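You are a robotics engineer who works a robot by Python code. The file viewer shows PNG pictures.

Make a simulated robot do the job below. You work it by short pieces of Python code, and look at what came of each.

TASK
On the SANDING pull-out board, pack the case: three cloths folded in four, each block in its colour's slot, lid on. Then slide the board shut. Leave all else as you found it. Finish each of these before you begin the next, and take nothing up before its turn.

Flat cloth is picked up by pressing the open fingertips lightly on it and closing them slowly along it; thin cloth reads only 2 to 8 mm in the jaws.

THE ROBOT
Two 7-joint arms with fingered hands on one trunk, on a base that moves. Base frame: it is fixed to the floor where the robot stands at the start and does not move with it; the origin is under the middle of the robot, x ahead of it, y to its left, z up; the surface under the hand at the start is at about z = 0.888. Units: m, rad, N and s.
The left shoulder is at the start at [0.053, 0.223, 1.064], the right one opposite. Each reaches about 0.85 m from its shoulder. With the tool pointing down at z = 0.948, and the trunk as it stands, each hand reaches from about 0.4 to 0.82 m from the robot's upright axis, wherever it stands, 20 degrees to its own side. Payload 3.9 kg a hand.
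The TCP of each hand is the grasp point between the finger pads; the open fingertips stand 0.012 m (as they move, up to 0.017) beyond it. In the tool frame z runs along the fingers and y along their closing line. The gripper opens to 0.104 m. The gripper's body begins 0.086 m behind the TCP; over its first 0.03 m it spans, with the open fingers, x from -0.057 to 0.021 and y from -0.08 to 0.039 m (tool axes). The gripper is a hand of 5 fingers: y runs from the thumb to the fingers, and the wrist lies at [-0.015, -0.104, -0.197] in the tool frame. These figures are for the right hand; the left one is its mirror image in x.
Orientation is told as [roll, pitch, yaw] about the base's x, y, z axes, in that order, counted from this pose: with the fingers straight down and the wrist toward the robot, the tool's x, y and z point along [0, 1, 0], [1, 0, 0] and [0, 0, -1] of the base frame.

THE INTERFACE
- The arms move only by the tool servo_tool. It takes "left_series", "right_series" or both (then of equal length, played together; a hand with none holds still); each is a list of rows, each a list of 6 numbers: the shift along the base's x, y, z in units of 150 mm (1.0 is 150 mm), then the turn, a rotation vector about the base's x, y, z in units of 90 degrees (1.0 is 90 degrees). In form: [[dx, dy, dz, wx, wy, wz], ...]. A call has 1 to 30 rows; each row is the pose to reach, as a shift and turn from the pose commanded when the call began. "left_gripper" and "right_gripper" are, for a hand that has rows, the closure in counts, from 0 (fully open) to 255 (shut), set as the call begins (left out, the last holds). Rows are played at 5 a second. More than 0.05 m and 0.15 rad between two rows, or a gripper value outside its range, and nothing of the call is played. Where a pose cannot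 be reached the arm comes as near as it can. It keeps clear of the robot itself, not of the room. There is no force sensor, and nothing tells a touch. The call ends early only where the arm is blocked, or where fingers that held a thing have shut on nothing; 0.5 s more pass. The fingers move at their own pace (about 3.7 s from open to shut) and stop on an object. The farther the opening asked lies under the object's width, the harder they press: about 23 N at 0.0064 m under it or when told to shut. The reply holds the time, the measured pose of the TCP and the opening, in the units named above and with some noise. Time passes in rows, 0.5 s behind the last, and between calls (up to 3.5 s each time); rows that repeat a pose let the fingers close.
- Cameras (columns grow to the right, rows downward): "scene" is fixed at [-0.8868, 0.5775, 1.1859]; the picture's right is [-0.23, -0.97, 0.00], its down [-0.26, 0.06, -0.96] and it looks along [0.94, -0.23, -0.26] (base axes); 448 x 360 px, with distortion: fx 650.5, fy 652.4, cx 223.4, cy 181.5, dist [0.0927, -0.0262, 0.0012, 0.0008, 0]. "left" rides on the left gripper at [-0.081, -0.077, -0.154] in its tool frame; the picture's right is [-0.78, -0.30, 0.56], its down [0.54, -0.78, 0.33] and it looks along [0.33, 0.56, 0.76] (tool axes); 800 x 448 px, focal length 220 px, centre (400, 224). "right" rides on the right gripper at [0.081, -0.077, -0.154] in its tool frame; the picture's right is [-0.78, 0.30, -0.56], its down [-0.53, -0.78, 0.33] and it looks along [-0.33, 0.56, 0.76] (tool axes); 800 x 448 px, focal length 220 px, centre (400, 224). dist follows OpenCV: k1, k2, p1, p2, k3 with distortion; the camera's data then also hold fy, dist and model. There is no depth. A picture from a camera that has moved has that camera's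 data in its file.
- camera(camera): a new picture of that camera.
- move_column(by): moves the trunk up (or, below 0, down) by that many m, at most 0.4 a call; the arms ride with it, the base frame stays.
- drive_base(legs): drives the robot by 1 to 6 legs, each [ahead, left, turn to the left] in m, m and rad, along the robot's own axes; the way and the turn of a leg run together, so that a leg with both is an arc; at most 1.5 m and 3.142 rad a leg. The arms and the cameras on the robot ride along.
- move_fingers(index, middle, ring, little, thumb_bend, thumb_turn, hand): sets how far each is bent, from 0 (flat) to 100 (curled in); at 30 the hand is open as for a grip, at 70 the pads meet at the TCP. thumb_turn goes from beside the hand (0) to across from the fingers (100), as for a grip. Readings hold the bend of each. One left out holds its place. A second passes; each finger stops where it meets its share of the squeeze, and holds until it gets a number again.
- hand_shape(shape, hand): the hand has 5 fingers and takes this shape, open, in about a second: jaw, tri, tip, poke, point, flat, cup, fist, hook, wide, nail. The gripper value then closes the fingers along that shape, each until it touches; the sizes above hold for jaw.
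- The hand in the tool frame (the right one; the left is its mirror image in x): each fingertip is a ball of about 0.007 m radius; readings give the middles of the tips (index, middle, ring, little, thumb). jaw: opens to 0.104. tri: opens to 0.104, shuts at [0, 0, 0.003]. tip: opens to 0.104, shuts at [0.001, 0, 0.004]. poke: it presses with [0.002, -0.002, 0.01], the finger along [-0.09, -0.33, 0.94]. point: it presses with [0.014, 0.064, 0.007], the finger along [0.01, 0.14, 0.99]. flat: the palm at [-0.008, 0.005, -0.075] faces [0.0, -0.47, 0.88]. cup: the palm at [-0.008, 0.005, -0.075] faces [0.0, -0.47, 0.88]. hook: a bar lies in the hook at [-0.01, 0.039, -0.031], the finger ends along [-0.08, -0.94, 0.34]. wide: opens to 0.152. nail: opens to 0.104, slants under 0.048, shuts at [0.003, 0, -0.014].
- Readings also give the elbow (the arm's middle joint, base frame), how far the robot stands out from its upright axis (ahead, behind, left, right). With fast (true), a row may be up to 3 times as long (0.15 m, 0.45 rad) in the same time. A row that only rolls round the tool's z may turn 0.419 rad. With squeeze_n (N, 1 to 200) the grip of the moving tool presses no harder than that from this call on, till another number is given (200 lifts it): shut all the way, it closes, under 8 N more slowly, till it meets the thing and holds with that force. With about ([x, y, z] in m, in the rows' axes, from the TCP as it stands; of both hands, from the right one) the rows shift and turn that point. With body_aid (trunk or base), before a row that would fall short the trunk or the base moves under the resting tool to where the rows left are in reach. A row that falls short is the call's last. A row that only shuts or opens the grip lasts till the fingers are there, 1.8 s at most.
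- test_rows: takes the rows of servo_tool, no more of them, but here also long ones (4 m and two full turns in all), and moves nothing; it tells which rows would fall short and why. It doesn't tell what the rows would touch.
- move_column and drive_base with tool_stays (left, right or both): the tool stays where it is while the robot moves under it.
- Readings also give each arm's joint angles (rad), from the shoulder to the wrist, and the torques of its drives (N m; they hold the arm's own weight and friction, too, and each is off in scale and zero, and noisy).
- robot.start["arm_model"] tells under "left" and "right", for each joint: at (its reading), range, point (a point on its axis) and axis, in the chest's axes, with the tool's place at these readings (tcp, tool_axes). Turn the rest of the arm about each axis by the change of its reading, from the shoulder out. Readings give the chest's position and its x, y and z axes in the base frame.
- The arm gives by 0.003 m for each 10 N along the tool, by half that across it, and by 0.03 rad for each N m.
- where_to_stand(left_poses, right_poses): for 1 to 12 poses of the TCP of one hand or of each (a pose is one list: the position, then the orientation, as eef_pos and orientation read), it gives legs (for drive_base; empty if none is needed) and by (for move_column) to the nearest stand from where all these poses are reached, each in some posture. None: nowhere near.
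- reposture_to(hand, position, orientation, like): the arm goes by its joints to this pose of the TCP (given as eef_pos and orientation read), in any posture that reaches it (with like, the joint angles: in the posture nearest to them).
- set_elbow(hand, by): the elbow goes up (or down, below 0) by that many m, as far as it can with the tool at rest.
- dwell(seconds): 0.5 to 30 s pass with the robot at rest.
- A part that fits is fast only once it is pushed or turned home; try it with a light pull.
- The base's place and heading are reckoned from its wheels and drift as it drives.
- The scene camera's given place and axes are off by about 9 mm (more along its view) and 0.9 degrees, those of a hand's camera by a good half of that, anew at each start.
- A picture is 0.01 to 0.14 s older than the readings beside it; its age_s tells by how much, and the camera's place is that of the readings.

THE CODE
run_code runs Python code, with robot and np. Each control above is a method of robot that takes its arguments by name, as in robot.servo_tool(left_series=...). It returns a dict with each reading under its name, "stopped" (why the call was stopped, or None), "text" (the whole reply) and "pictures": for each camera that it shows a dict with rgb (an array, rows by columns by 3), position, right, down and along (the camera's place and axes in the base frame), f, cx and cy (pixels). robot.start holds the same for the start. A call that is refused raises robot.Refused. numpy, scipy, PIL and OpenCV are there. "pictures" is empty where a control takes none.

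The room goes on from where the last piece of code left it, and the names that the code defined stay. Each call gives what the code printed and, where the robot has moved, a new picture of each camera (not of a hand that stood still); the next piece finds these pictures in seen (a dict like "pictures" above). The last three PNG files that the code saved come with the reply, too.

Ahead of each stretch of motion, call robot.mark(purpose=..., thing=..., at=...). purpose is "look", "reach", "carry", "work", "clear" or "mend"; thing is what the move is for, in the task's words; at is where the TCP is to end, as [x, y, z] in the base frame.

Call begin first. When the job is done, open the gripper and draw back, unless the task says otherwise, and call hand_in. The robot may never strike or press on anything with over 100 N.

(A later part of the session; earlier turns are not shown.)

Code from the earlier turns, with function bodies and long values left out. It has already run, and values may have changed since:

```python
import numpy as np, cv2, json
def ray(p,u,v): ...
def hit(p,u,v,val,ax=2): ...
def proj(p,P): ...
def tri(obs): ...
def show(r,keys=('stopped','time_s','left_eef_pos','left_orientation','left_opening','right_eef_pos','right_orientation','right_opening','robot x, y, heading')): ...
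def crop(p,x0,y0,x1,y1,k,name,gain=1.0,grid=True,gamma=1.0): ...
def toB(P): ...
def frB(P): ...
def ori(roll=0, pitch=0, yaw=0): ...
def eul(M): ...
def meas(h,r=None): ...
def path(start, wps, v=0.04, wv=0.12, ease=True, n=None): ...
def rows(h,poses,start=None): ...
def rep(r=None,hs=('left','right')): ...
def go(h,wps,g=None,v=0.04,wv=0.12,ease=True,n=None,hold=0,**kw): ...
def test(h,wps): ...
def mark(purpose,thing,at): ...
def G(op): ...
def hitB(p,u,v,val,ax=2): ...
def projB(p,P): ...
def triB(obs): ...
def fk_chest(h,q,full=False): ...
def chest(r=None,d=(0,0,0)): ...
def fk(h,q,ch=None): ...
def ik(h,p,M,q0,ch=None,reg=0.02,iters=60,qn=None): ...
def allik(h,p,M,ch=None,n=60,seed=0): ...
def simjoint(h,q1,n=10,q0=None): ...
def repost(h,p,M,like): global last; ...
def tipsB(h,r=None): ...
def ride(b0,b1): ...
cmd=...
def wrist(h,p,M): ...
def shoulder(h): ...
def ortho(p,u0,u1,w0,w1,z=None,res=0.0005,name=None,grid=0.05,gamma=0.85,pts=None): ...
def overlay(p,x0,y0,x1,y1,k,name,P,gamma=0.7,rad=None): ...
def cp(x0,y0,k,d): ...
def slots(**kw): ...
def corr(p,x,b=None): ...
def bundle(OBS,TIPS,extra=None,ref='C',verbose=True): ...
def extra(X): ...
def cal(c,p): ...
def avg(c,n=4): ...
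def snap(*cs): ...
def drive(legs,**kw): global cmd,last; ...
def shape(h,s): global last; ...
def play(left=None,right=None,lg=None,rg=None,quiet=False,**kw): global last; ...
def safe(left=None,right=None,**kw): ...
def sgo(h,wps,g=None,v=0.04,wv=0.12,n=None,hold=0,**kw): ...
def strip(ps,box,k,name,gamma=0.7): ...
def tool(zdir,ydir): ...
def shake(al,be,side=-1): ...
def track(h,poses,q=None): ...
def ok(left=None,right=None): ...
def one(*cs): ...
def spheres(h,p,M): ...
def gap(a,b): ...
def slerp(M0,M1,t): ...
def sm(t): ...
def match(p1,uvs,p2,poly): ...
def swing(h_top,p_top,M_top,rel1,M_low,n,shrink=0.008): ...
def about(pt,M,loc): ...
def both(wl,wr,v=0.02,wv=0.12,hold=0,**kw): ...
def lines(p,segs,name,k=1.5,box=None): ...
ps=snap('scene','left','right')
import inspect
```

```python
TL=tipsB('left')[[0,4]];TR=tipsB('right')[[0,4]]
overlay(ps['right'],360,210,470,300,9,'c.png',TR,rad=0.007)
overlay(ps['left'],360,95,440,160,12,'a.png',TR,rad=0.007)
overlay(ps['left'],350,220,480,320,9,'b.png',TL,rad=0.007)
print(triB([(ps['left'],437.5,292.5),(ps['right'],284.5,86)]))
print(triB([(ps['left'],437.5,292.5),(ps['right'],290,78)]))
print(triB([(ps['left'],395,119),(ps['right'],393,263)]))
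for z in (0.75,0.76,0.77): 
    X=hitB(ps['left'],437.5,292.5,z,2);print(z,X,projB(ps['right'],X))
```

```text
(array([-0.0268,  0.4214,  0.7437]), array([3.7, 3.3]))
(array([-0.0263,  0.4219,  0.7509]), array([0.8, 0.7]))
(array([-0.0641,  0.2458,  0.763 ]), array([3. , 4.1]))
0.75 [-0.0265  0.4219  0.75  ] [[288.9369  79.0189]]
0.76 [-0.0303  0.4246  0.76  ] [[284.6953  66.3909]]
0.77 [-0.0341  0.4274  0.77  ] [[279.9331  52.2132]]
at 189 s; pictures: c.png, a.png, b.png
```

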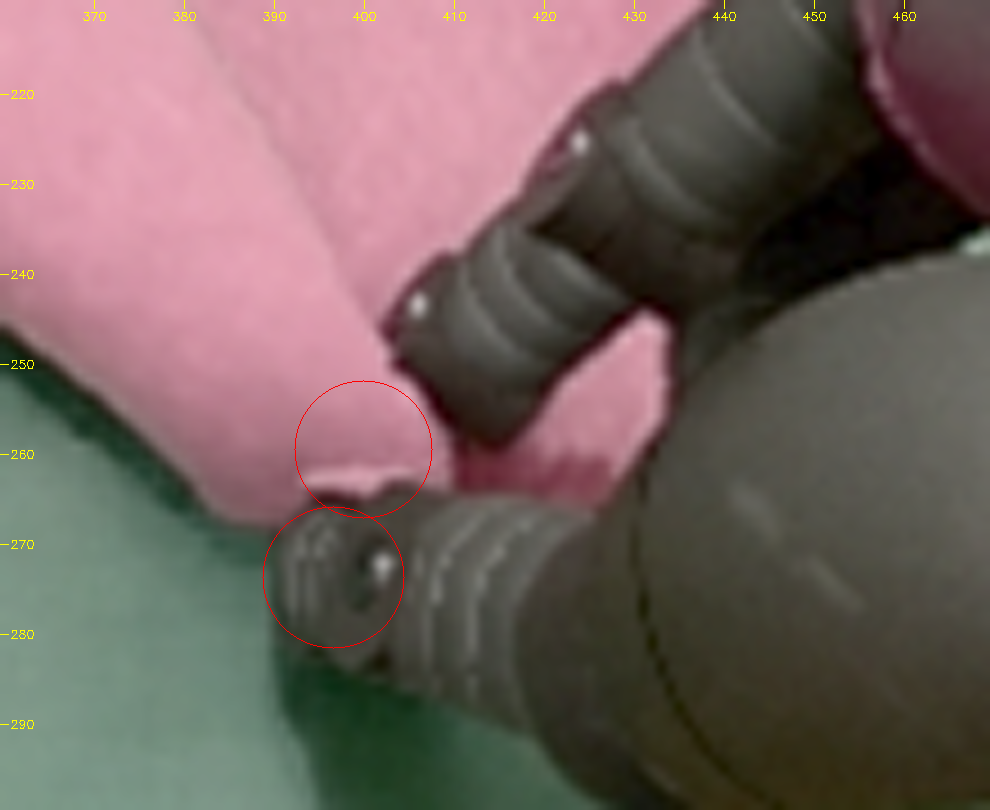

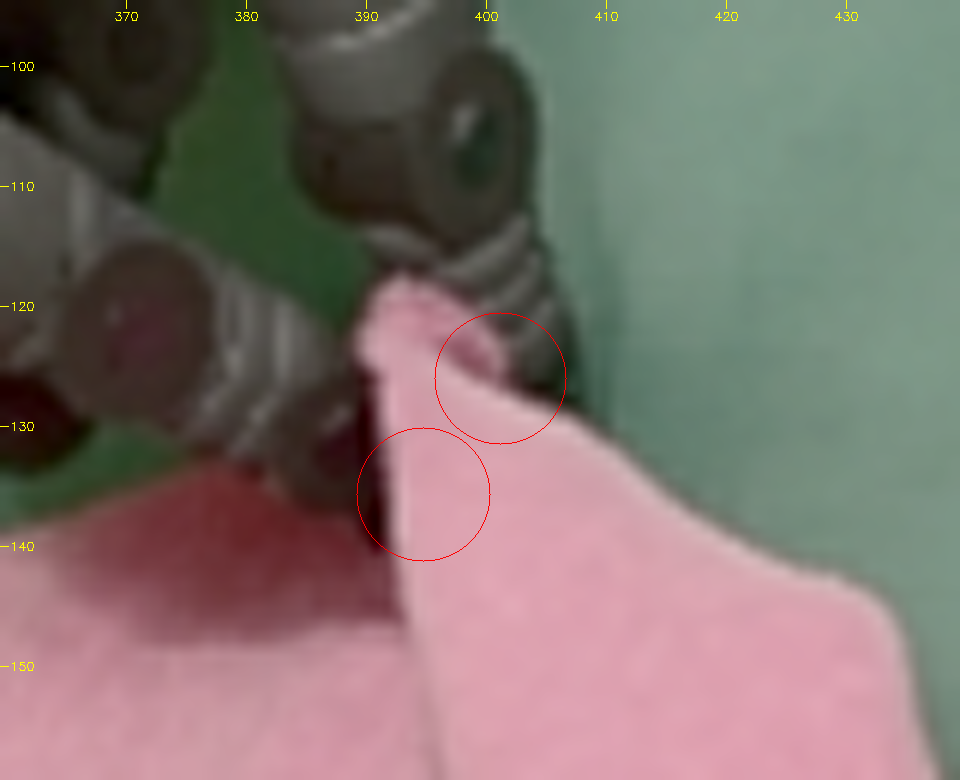

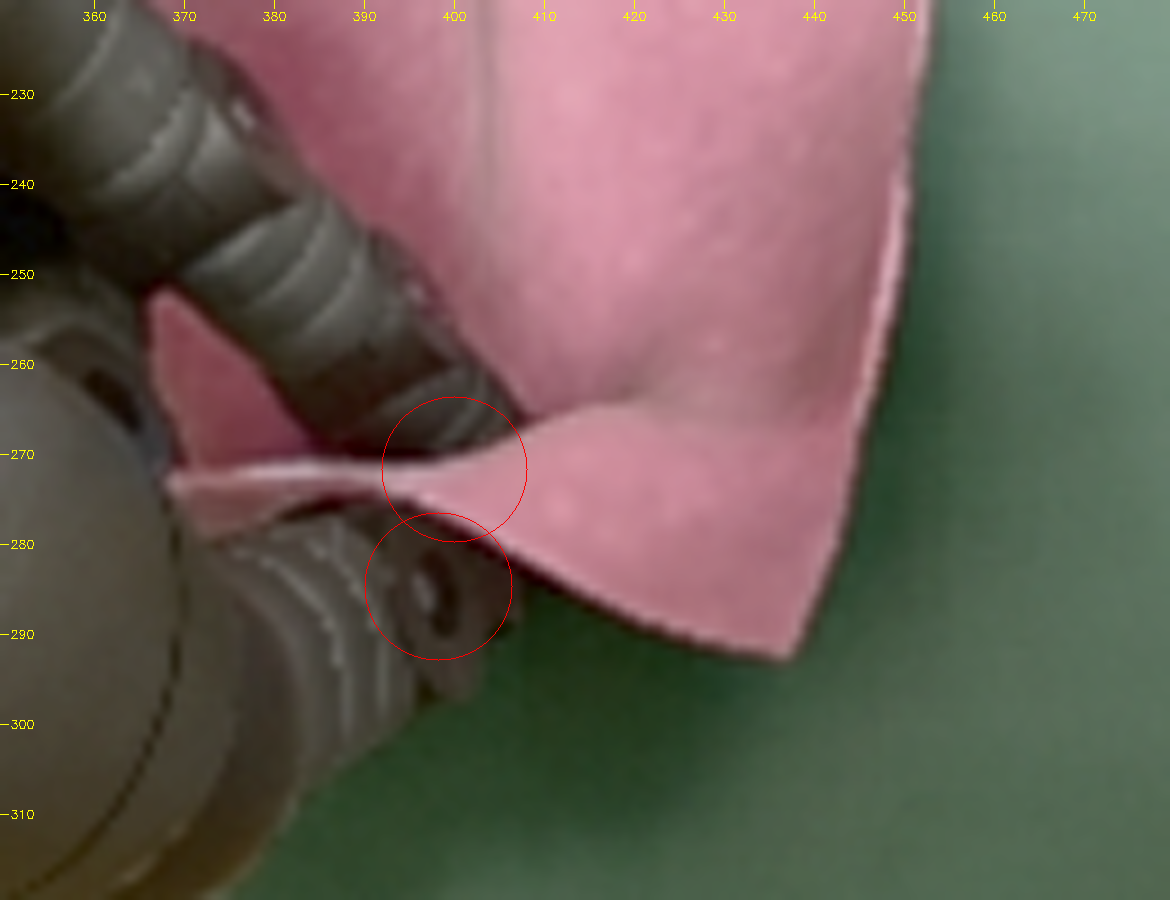

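```python
A=np.array
wR,wL=0.318,0.480
def trk(dz=0.028,du=0.0,rl=-25,rr=10):
    R_=[(-0.105,0.928,0),(-0.085,0.912,0),(-0.045,0.892,0),(0,0.857,0),(0.04,0.822,0),(0.02,0.82,-3),(-0.015,0.808,-6),(-0.045,0.783,-10),(-0.063,0.757,-13)]
    return R_
hl=[(A([-0.02,0.43,0.80]),ori(-8,0,-70)),(A([-0.06,wL,0.922]),ori(-25,0,-30))]
hr=[(A([-0.055,0.27,0.81]),ori(3,0,25)),(A([-0.06,wR,0.95]),ori(10,0,30))]
L=hl+[(A([u,wL,z-0.02]),ori(-25,p,-30)) for u,z,p in trk()]
R=hr+[(A([u,wR,z]),ori(10,p,30)) for u,z,p in trk()]
print(ok(left=L,right=R))
print([round(gap(a,b),3) for a,b in zip(L,R)])
print([round(np.linalg.norm(a[0]-b[0]),3) for a,b in zip(L,R)])
```

```text
OK
[0.093, 0.127, 0.126, 0.126, 0.126, 0.126, 0.126, 0.127, 0.129, 0.132, 0.134]
[np.float64(0.164), np.float64(0.164), np.float64(0.163), np.float64(0.163), np.float64(0.163), np.float64(0.163), np.float64(0.163), np.float64(0.163), np.float64(0.163), np.float64(0.163), np.float64(0.163)]
at 189 s; pictures: scene
```

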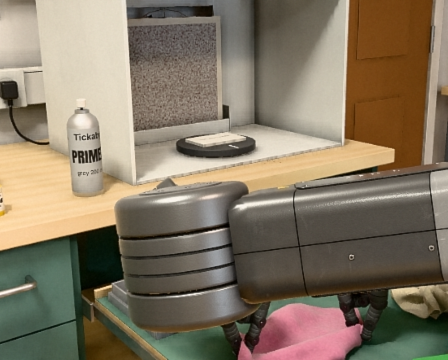

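```python
mark('work','pink cloth',[-0.06,wR,0.95])
hl=[(A([-0.015,0.42,0.80]),ori(-8,0,-72)),(A([-0.05,wL-0.002,0.925]),ori(-25,0,-30))]
hr=[(A([-0.055,0.262,0.81]),ori(3,0,25)),(A([-0.05,wR,0.95]),ori(10,0,30))]
a=path(cmd['left'],hl,0.025,0.12,n=13);b=path(cmd['right'],hr,0.025,0.12,n=13)
print([round(np.linalg.norm(x[0]-y[0]),3) for x,y in zip(a,b)])
safe(left=a,right=b)
ps=one()
crop(ps['scene'],0,100,300,360,4,'a.png',grid=False)
crop(ps['left'],150,0,700,448,2,'b.png',grid=False)
crop(ps['right'],100,0,650,448,2,'c.png',grid=False)
for h in ('left','right'): T=tipsB(h);print(h,np.linalg.norm(T[0]-T[4]).round(4))
```

```text
[np.float64(0.166), np.float64(0.165), np.float64(0.164), np.float64(0.163), np.float64(0.163), np.float64(0.162), np.float64(0.161), np.float64(0.161), np.float64(0.161), np.float64(0.161), np.float64(0.161), np.float64(0.162), np.float64(0.162)]
t 191.9 stopped: None
  left [-0.0499  0.4774  0.9253] [-24.8  -0.1 -30. ] open 0.0 err [ 0.1 -0.6  0.3] elbow [-0.385  0.689  1.07 ] 
     q [1.778, 1.436, -1.531, 1.761, 2.119, -1.098, -0.152] tq [13.88, -1.14, 9.38, -0.05, 0.51, 0.45, -0.09]
  right [-0.0491  0.3182  0.9496] [ 9.8  0.1 30. ] open 0.0 err [ 0.9  0.2 -0.4] elbow [-0.132 -0.081  1.137] 
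     q [1.937, 0.065, -1.56, 1.655, 1.262, -1.15, 1.236] tq [12.19, 0.94, 4.97, -1.08, -0.71, 0.43, -0.06]
left 0.0105
right 0.0134
at 192 s; pictures: scene, right, left, a.png, b.png, c.png
```

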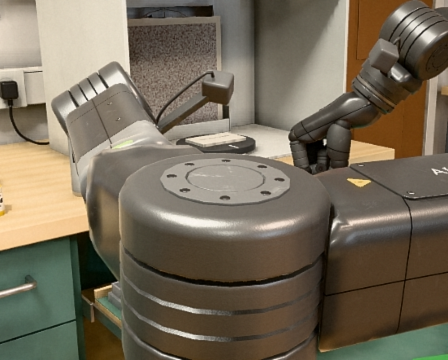

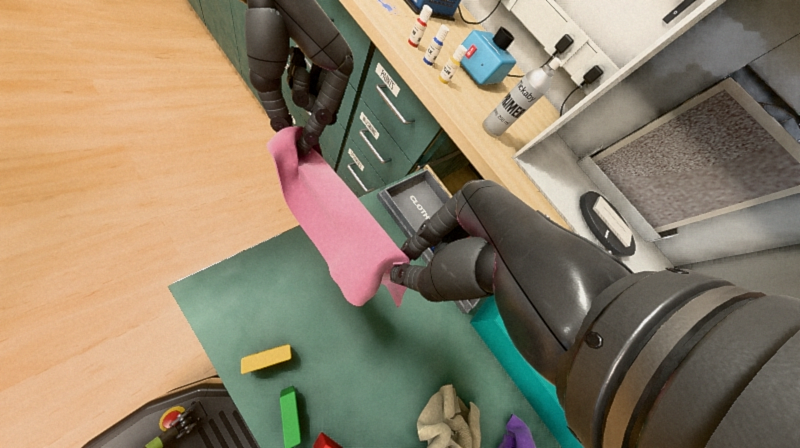

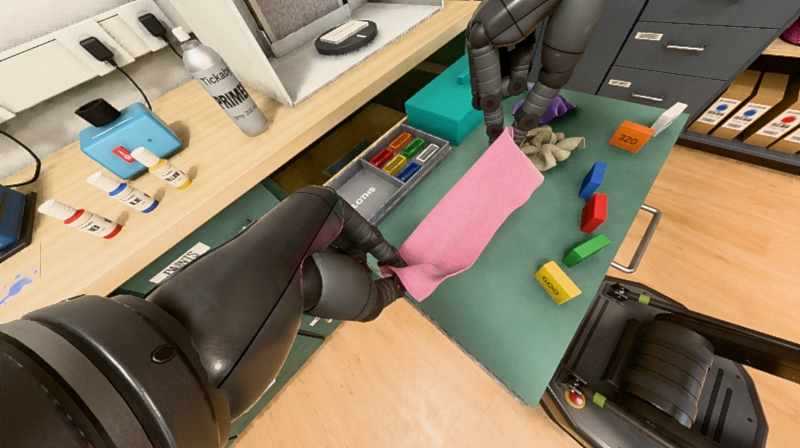

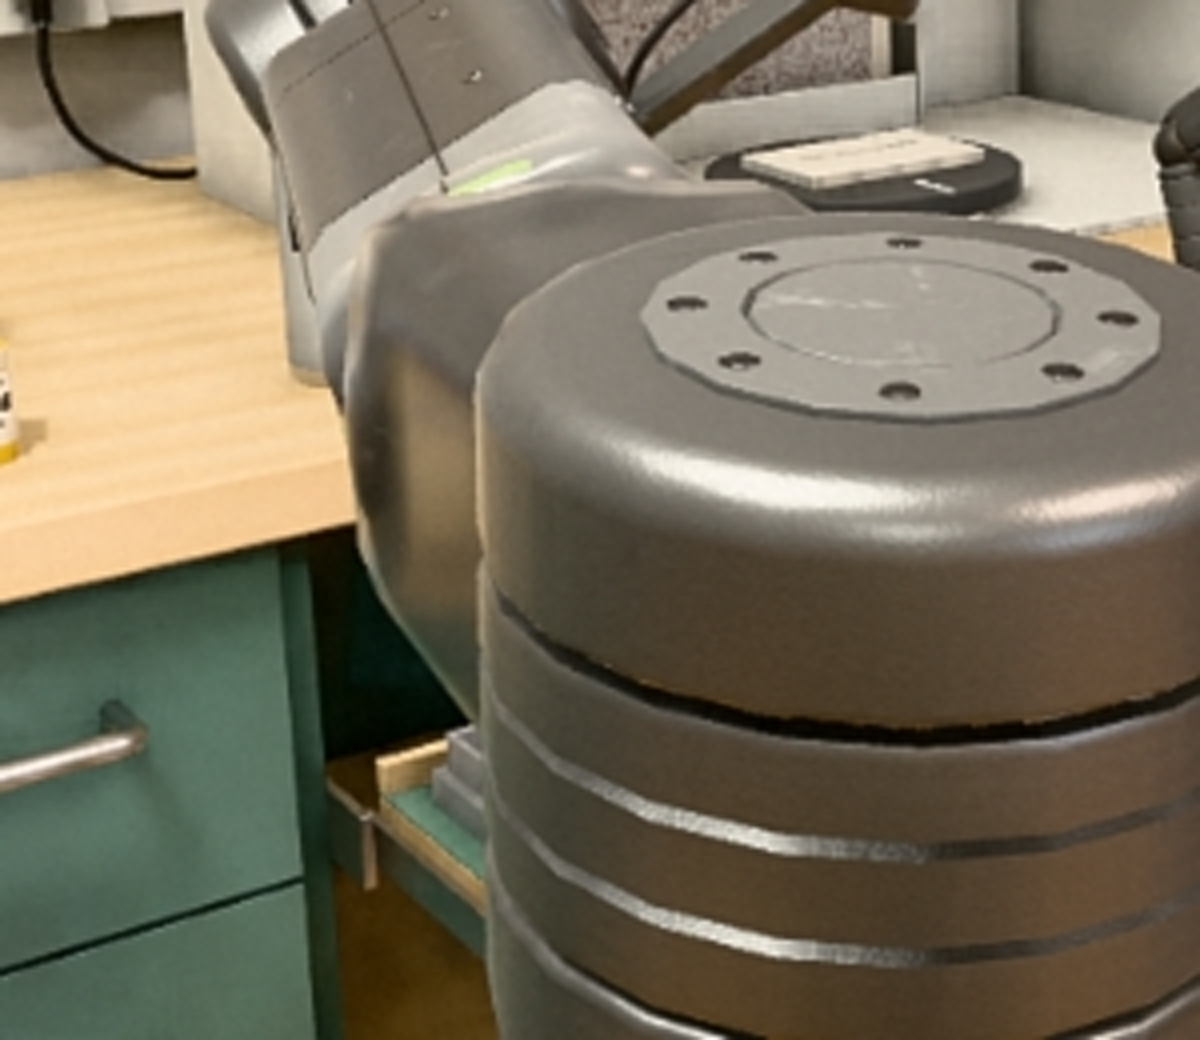

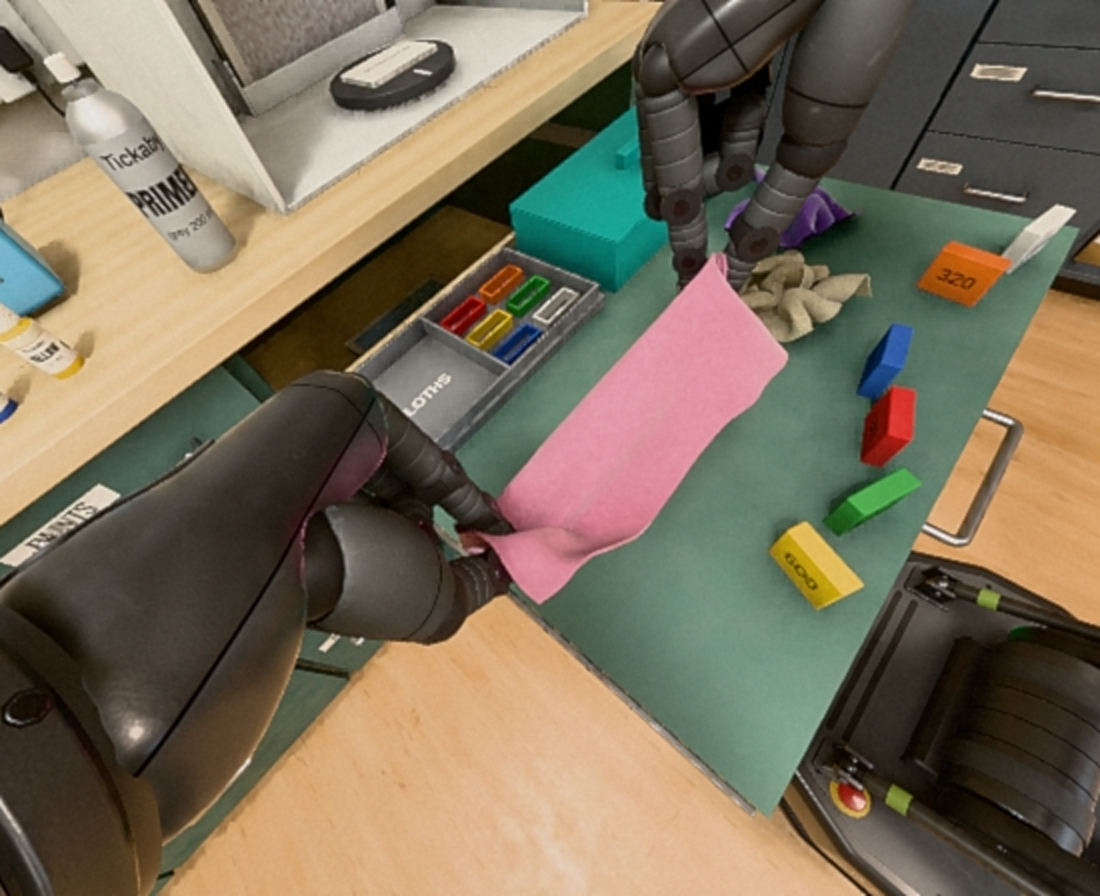

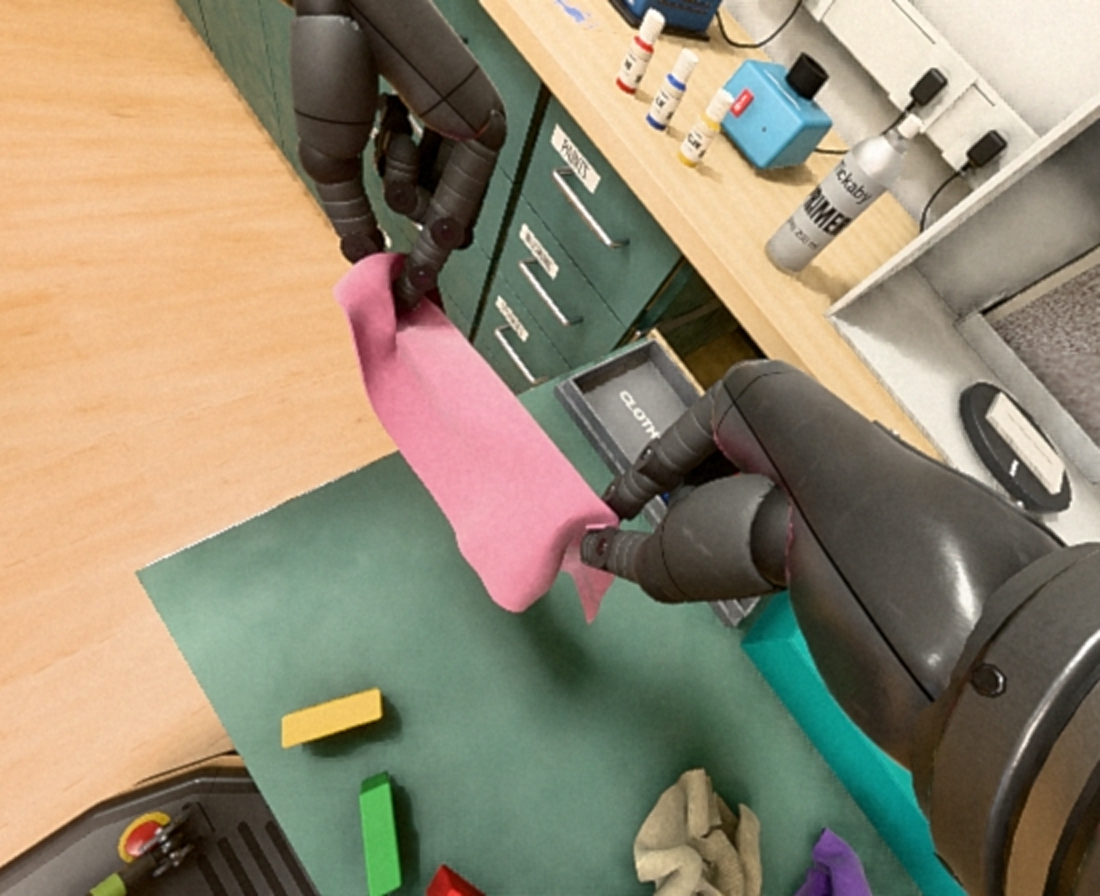

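```python
ps=snap('left','right')
crop(ps['left'],360,110,570,320,5,'a.png')
crop(ps['right'],250,110,440,320,5,'b.png')
```

```text
at 194 s; pictures: a.png, b.png
```

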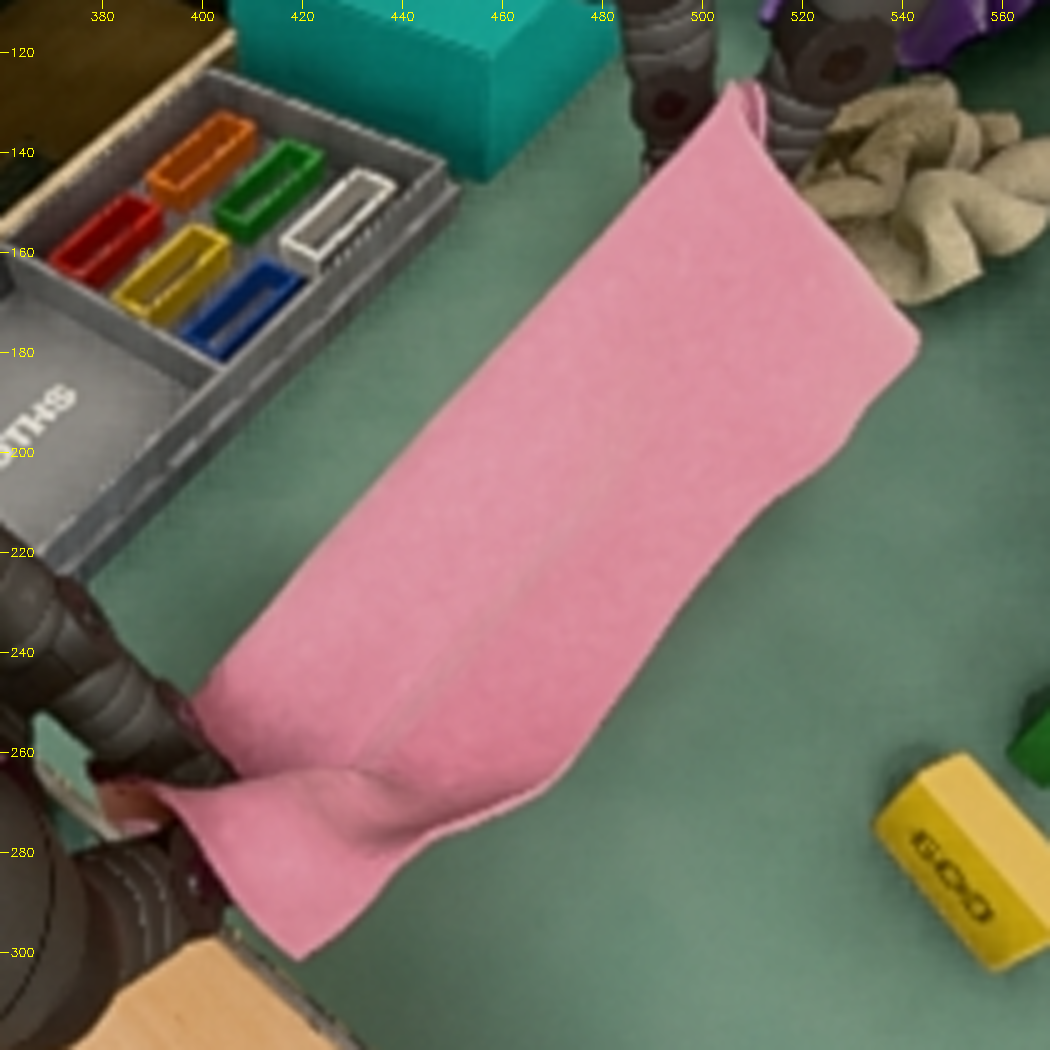

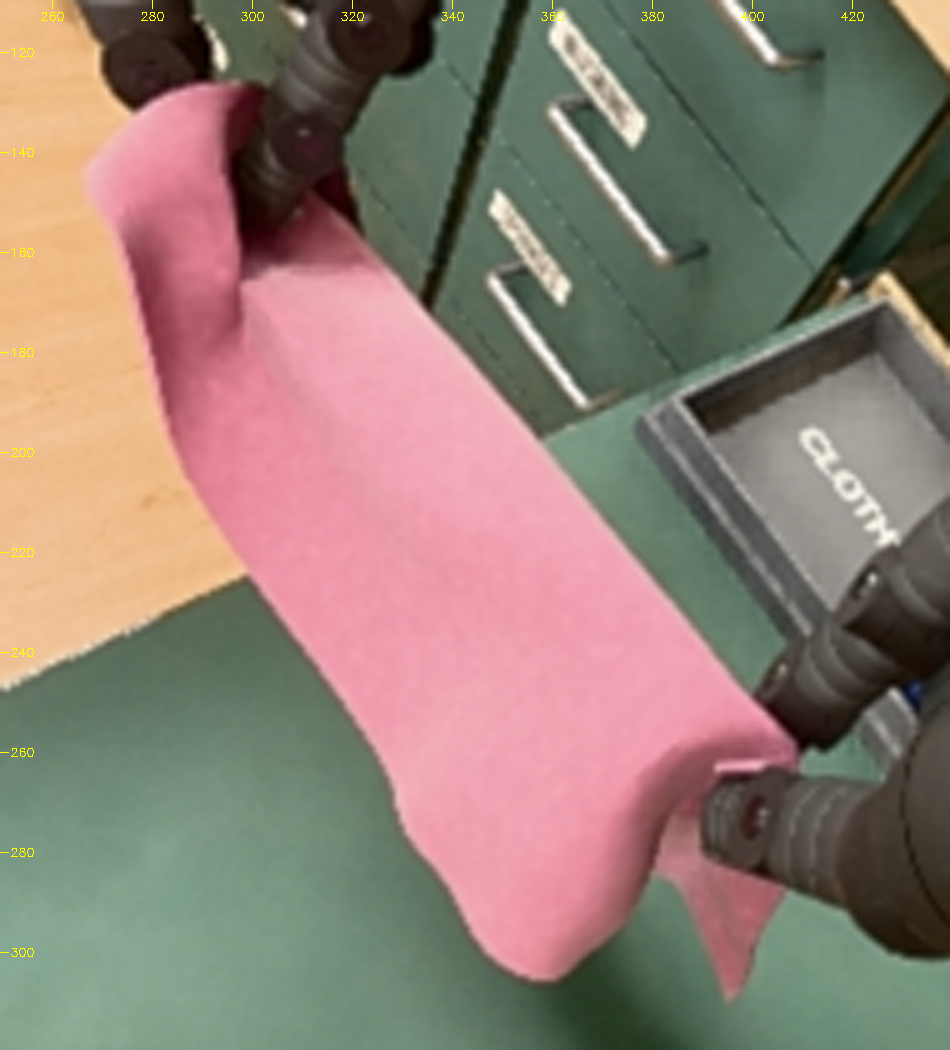

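```python
l,r=ps['left'],ps['right']
pts={'A':((419,301),(267,143)),'k1':((468,267),(286,203)),'k2':((510,213),(329,270)),'k3':((528,200),(337,283)),'T':((543.5,178),(355,305)),'apex':((506,127),(408,260)),'nub':((512,138),(393,263))}
X={}
for k,(a,b) in pts.items():
    X[k],e=triB([(l,*a),(r,*b)]);print(k,X[k].round(4),e)
print([round(np.linalg.norm(X[a]-X[b]),3) for a,b in [('A','k1'),('k1','k2'),('k2','T'),('T','apex'),('T','nub')]])
for z in (0.75,0.77,0.79,0.81): print(z,hitB(r,395.5,309.5,z,2).round(3),projB(l,hitB(r,395.5,309.5,z,2)).round(0),'|',hitB(l,386,278,z,2).round(3))
crop(r,335,240,425,320,12,'b.png',gamma=1.3)
crop(l,480,110,560,200,11,'a.png',gamma=1.3)
```

```text
A [-0.0789  0.4844  0.9295] [0. 0.]
k1 [-0.0887  0.4322  0.9062] [0.7 0.7]
k2 [-0.088   0.3549  0.8967] [1.1 1.1]
k3 [-0.0937  0.3396  0.9081] [1.  1.1]
T [-0.0938  0.3144  0.9164] [1.  1.1]
apex [-0.0482  0.3185  0.9594] [0.1 0.1]
nub [-0.0583  0.3239  0.9547] [0.5 0.6]
[np.float64(0.058), np.float64(0.078), np.float64(0.045), np.float64(0.063), np.float64(0.053)]
0.75 [0.003 0.254 0.75 ] [[474. 198.]] | [0.027 0.473 0.75 ]
0.77 [-0.005  0.258  0.77 ] [[477. 195.]] | [0.019 0.474 0.77 ]
0.79 [-0.013  0.262  0.79 ] [[482. 191.]] | [0.011 0.476 0.79 ]
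0.81 [-0.021  0.266  0.81 ] [[487. 187.]] | [0.002 0.478 0.81 ]
at 194 s; pictures: b.png, a.png
```

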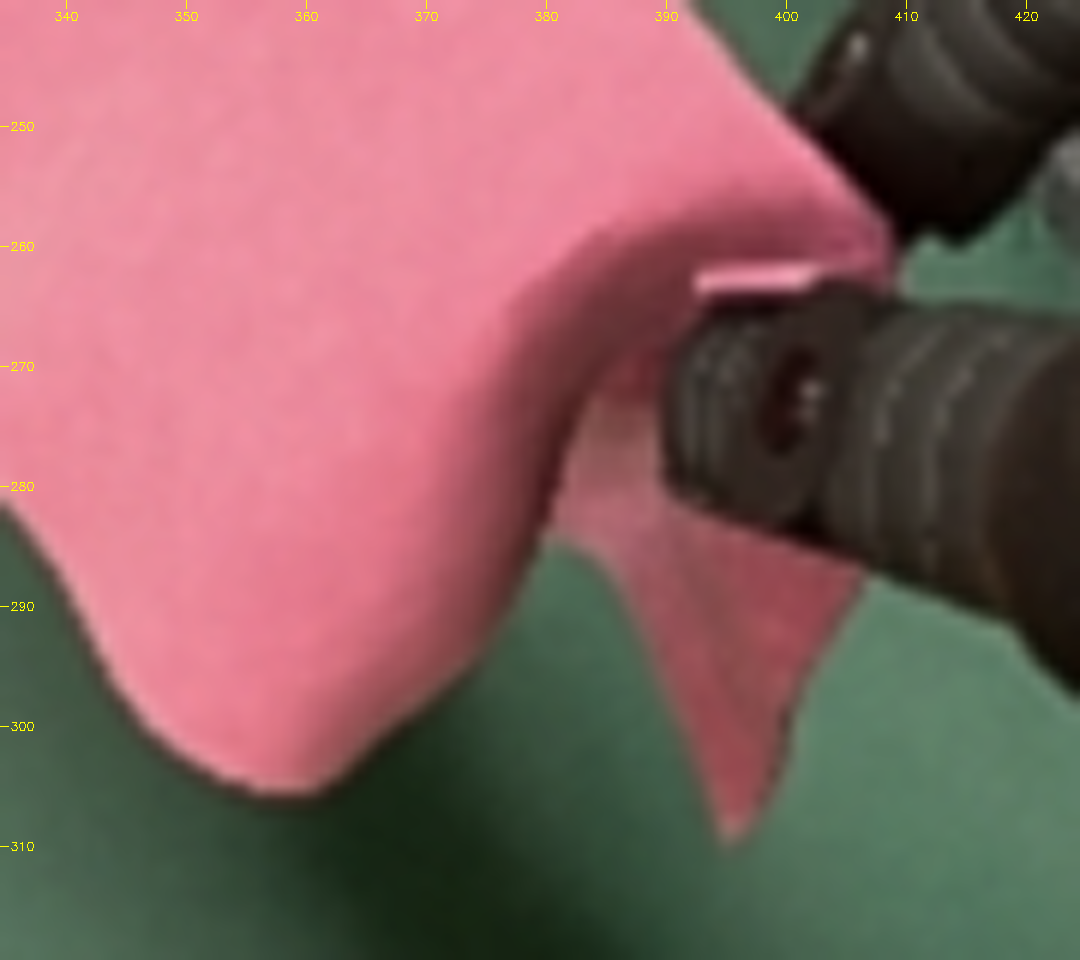

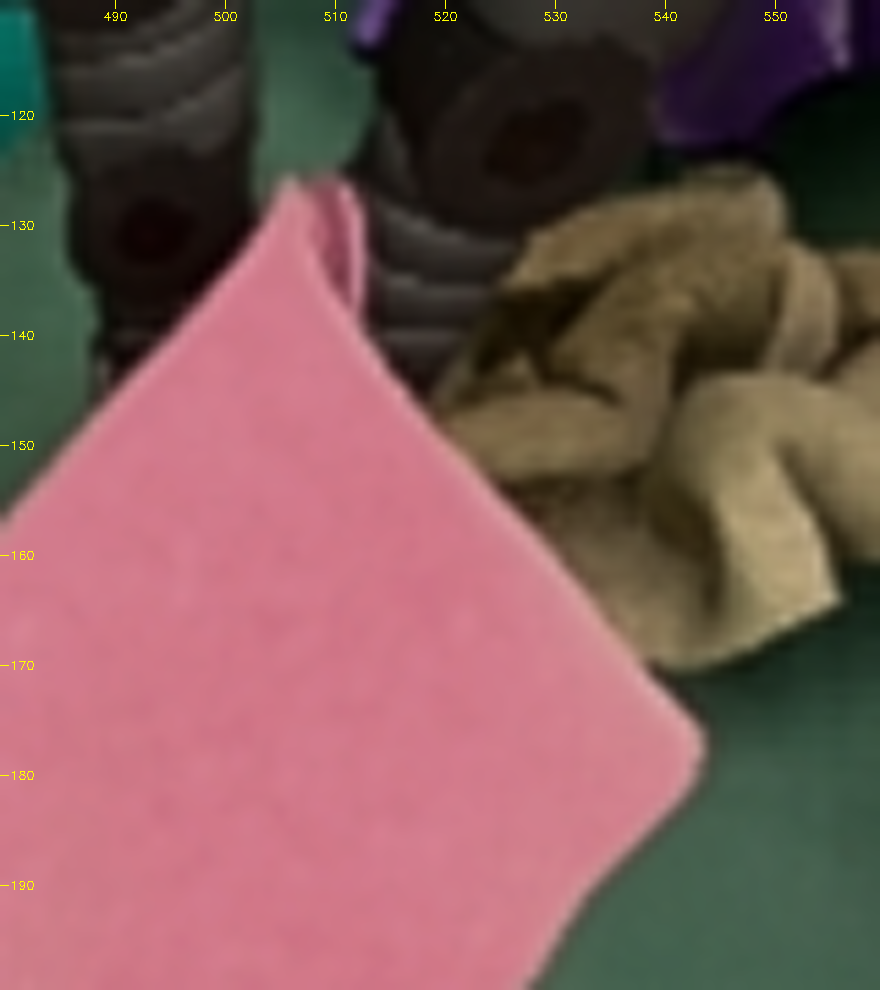

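```python
u0=-0.08
Lp=[(A([-0.105,0.479,0.915]),ori(-25,0,-30))];Rp=[(A([-0.105,0.315,0.892]),ori(10,15,30))]
Lr=[(A([u0+a,0.479,z]),ori(-25,0,-30)) for a,z in [(-0.02,0.899),(0.06,0.858),(0.02,0.81),(0.04,0.755)]]
Rr=[(A([u0+a,0.315,z]),ori(10,15,30)) for a,z in [(-0.02,0.876),(0.06,0.835),(0.025,0.795),(0.065,0.752)]]
print(ok(left=Lp+Lr,right=Rp+Rr))
print([round(gap(a,b),3) for a,b in zip(Lp+Lr,Rp+Rr)])
mark('work','pink cloth',Rp[0][0])
both(Lp,Rp,v=0.018)
ps=snap()
crop(ps['scene'],0,100,300,360,4,'a.png',grid=False)
crop(ps['left'],330,90,600,340,4,'b.png')
crop(ps['right'],200,70,470,340,4,'c.png')
```

```text
OK
[0.111, 0.111, 0.111, 0.111, 0.114]
t 195.8 stopped: None
  left [-0.1056  0.4786  0.9153] [-24.8  -0.1 -30.1] open 0.0 err [-0.6 -0.4  0.3] elbow [-0.439  0.696  1.067] 
     q [1.745, 1.604, -1.517, 1.948, 2.115, -1.07, -0.148] tq [10.68, -0.84, 9.04, -0.13, 0.52, 0.36, 0.02]
  right [-0.1044  0.3149  0.8919] [ 9.9 15.3 29.9] open 0.0 err [ 0.6 -0.1 -0.1] elbow [-0.127 -0.058  1.11 ] 
     q [1.854, -0.005, -1.585, 1.632, 1.412, -1.253, 1.236] tq [11.63, 0.31, 4.84, -1.07, -0.41, 0.36, -0.17]
at 196 s; pictures: scene, right, left, a.png, b.png, c.png
```

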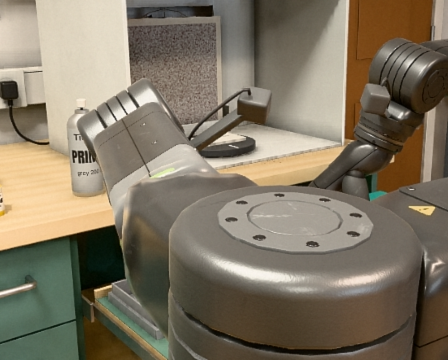

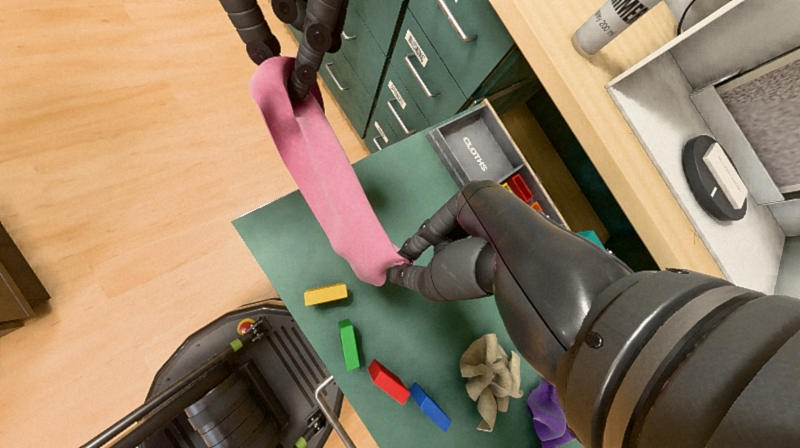

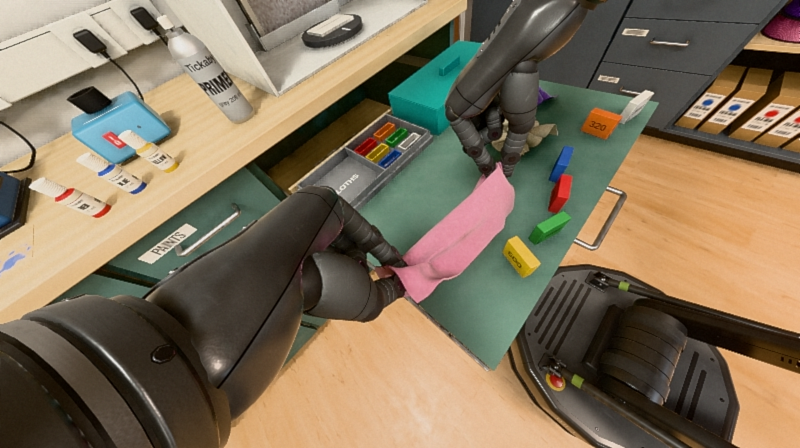

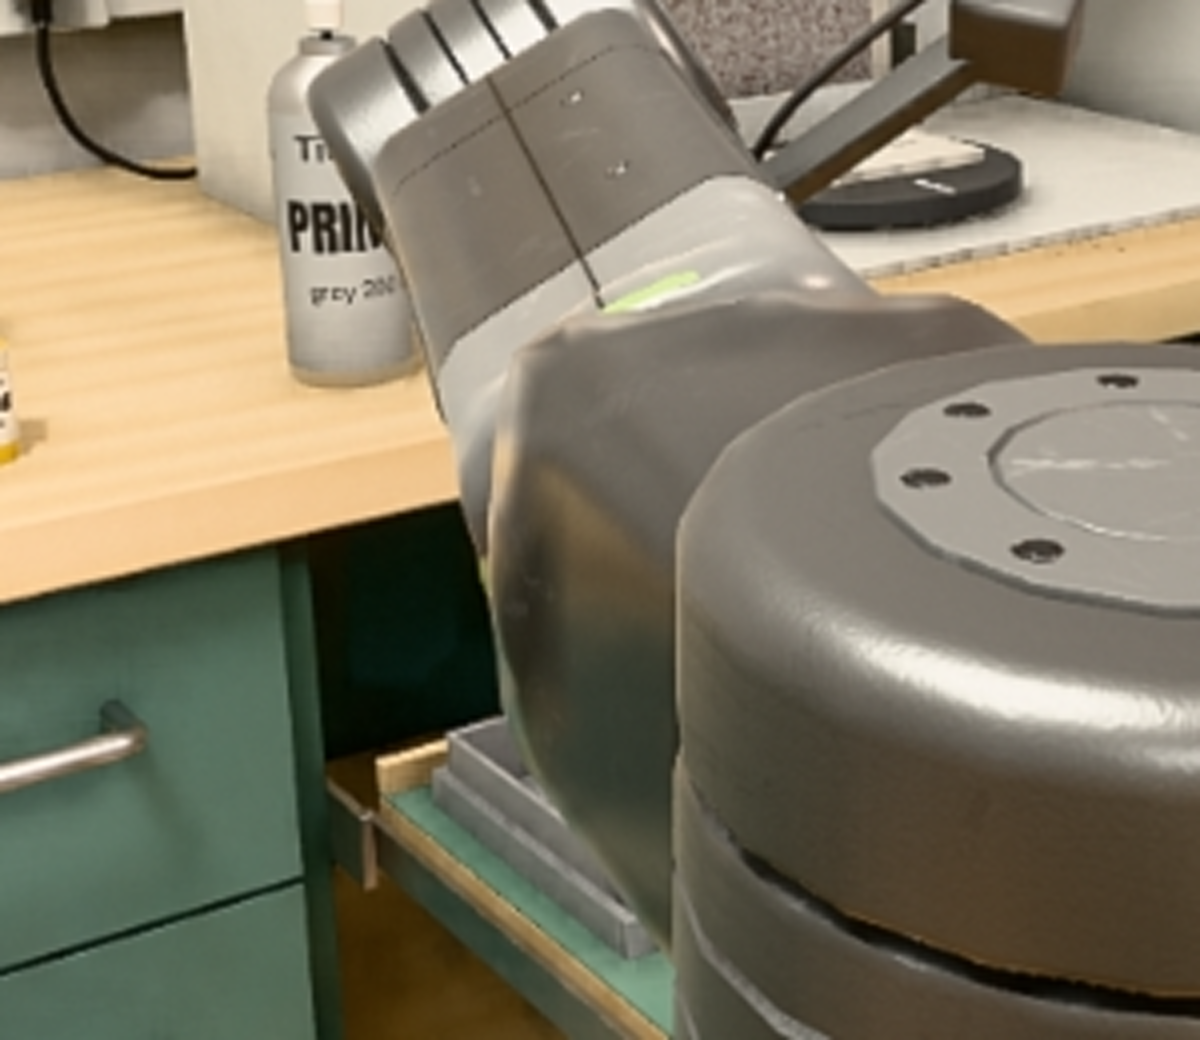

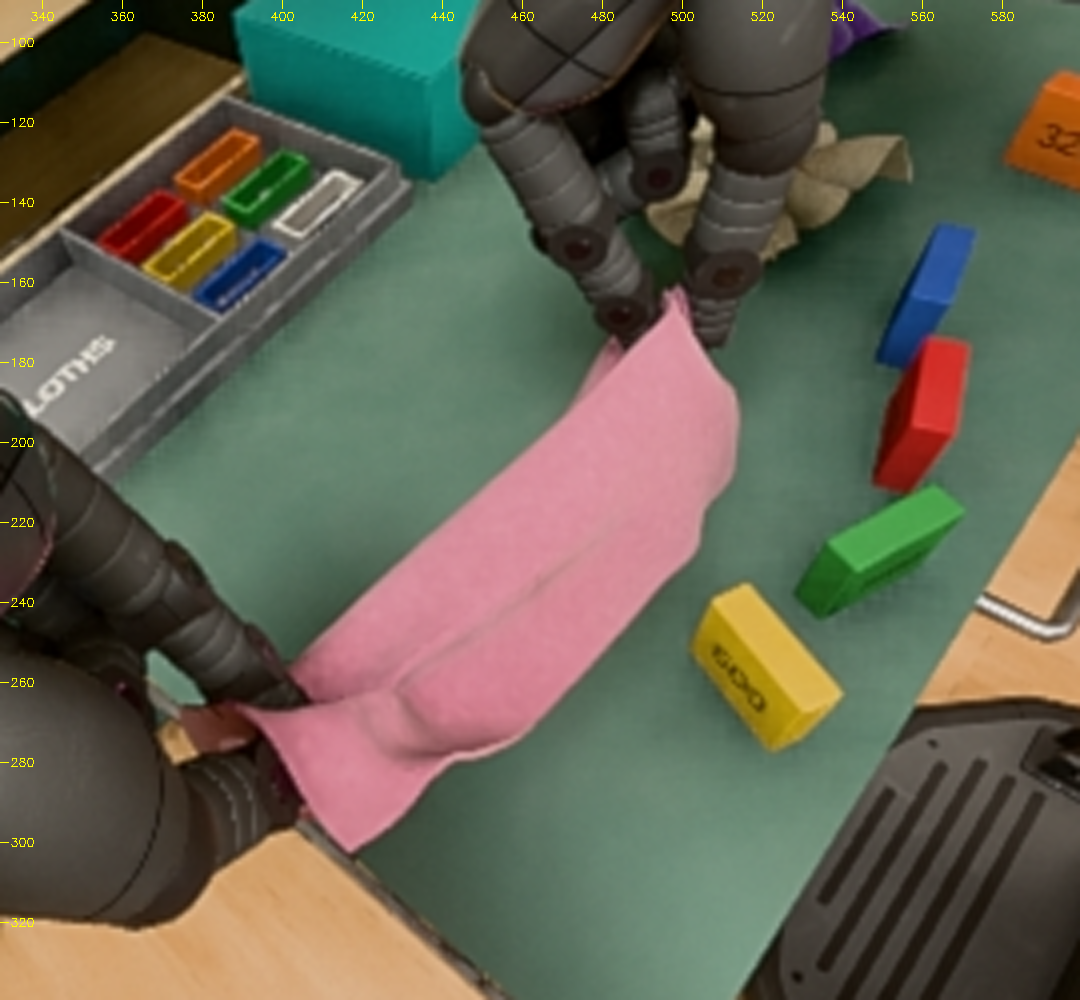

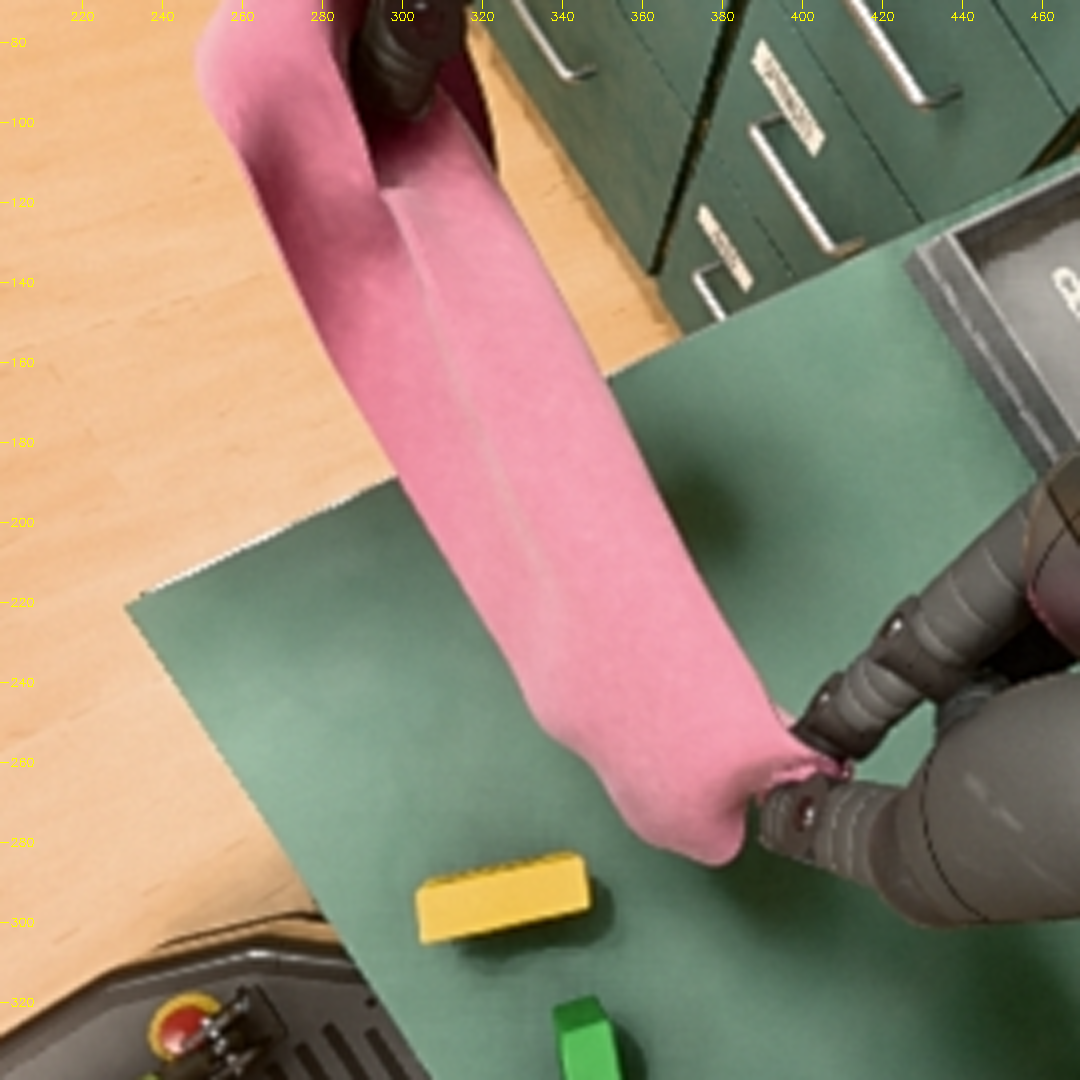

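```python
Lp=[(A([-0.06,0.46,0.945]),ori(-28,0,-25)),(A([0.0,0.40,1.0]),ori(-35,0,-15))]
Rp=[(A([-0.06,0.31,0.90]),ori(18,8,25)),(A([0.0,0.30,0.885]),ori(30,0,20))]
R2=[(A([-0.02,0.21,0.86]),ori(45,0,15))]
print(ok(left=Lp+[Lp[-1]],right=Rp+R2))
print([round(gap(a,b),3) for a,b in zip(Lp+[Lp[-1]],Rp+R2)],[np.linalg.norm(a[0]-b[0]).round(3) for a,b in zip(Lp,Rp)])
mark('mend','pink cloth',R2[0][0])
both(Lp,Rp,v=0.028,quiet=True)
ps_=[cmd['right']]*3+path(cmd['right'],R2,0.025,0.12)
safe(right=ps_,rg=G(0.045))
ps=snap()
crop(ps['scene'],0,100,300,360,4,'a.png',grid=False)
crop(ps['left'],250,130,560,400,4,'b.png')
crop(ps['right'],200,20,520,340,3,'c.png')
```

```text
OK
[0.123, 0.11, 0.211] [np.float64(0.157), np.float64(0.152)]
t 202.1 stopped: None
  right [-0.0195  0.2104  0.8599] [45.  0. 15.] open 0.0432 err [ 0.5  0.4 -0.1] elbow [-0.18  -0.25   1.001] 
     q [1.48, 0.606, -1.529, 1.923, 0.939, -0.639, 1.538] tq [11.48, 0.55, 4.83, 1.92, -0.38, 0.93, -0.22]
at 203 s; pictures: scene, right, left, a.png, b.png, c.png
```

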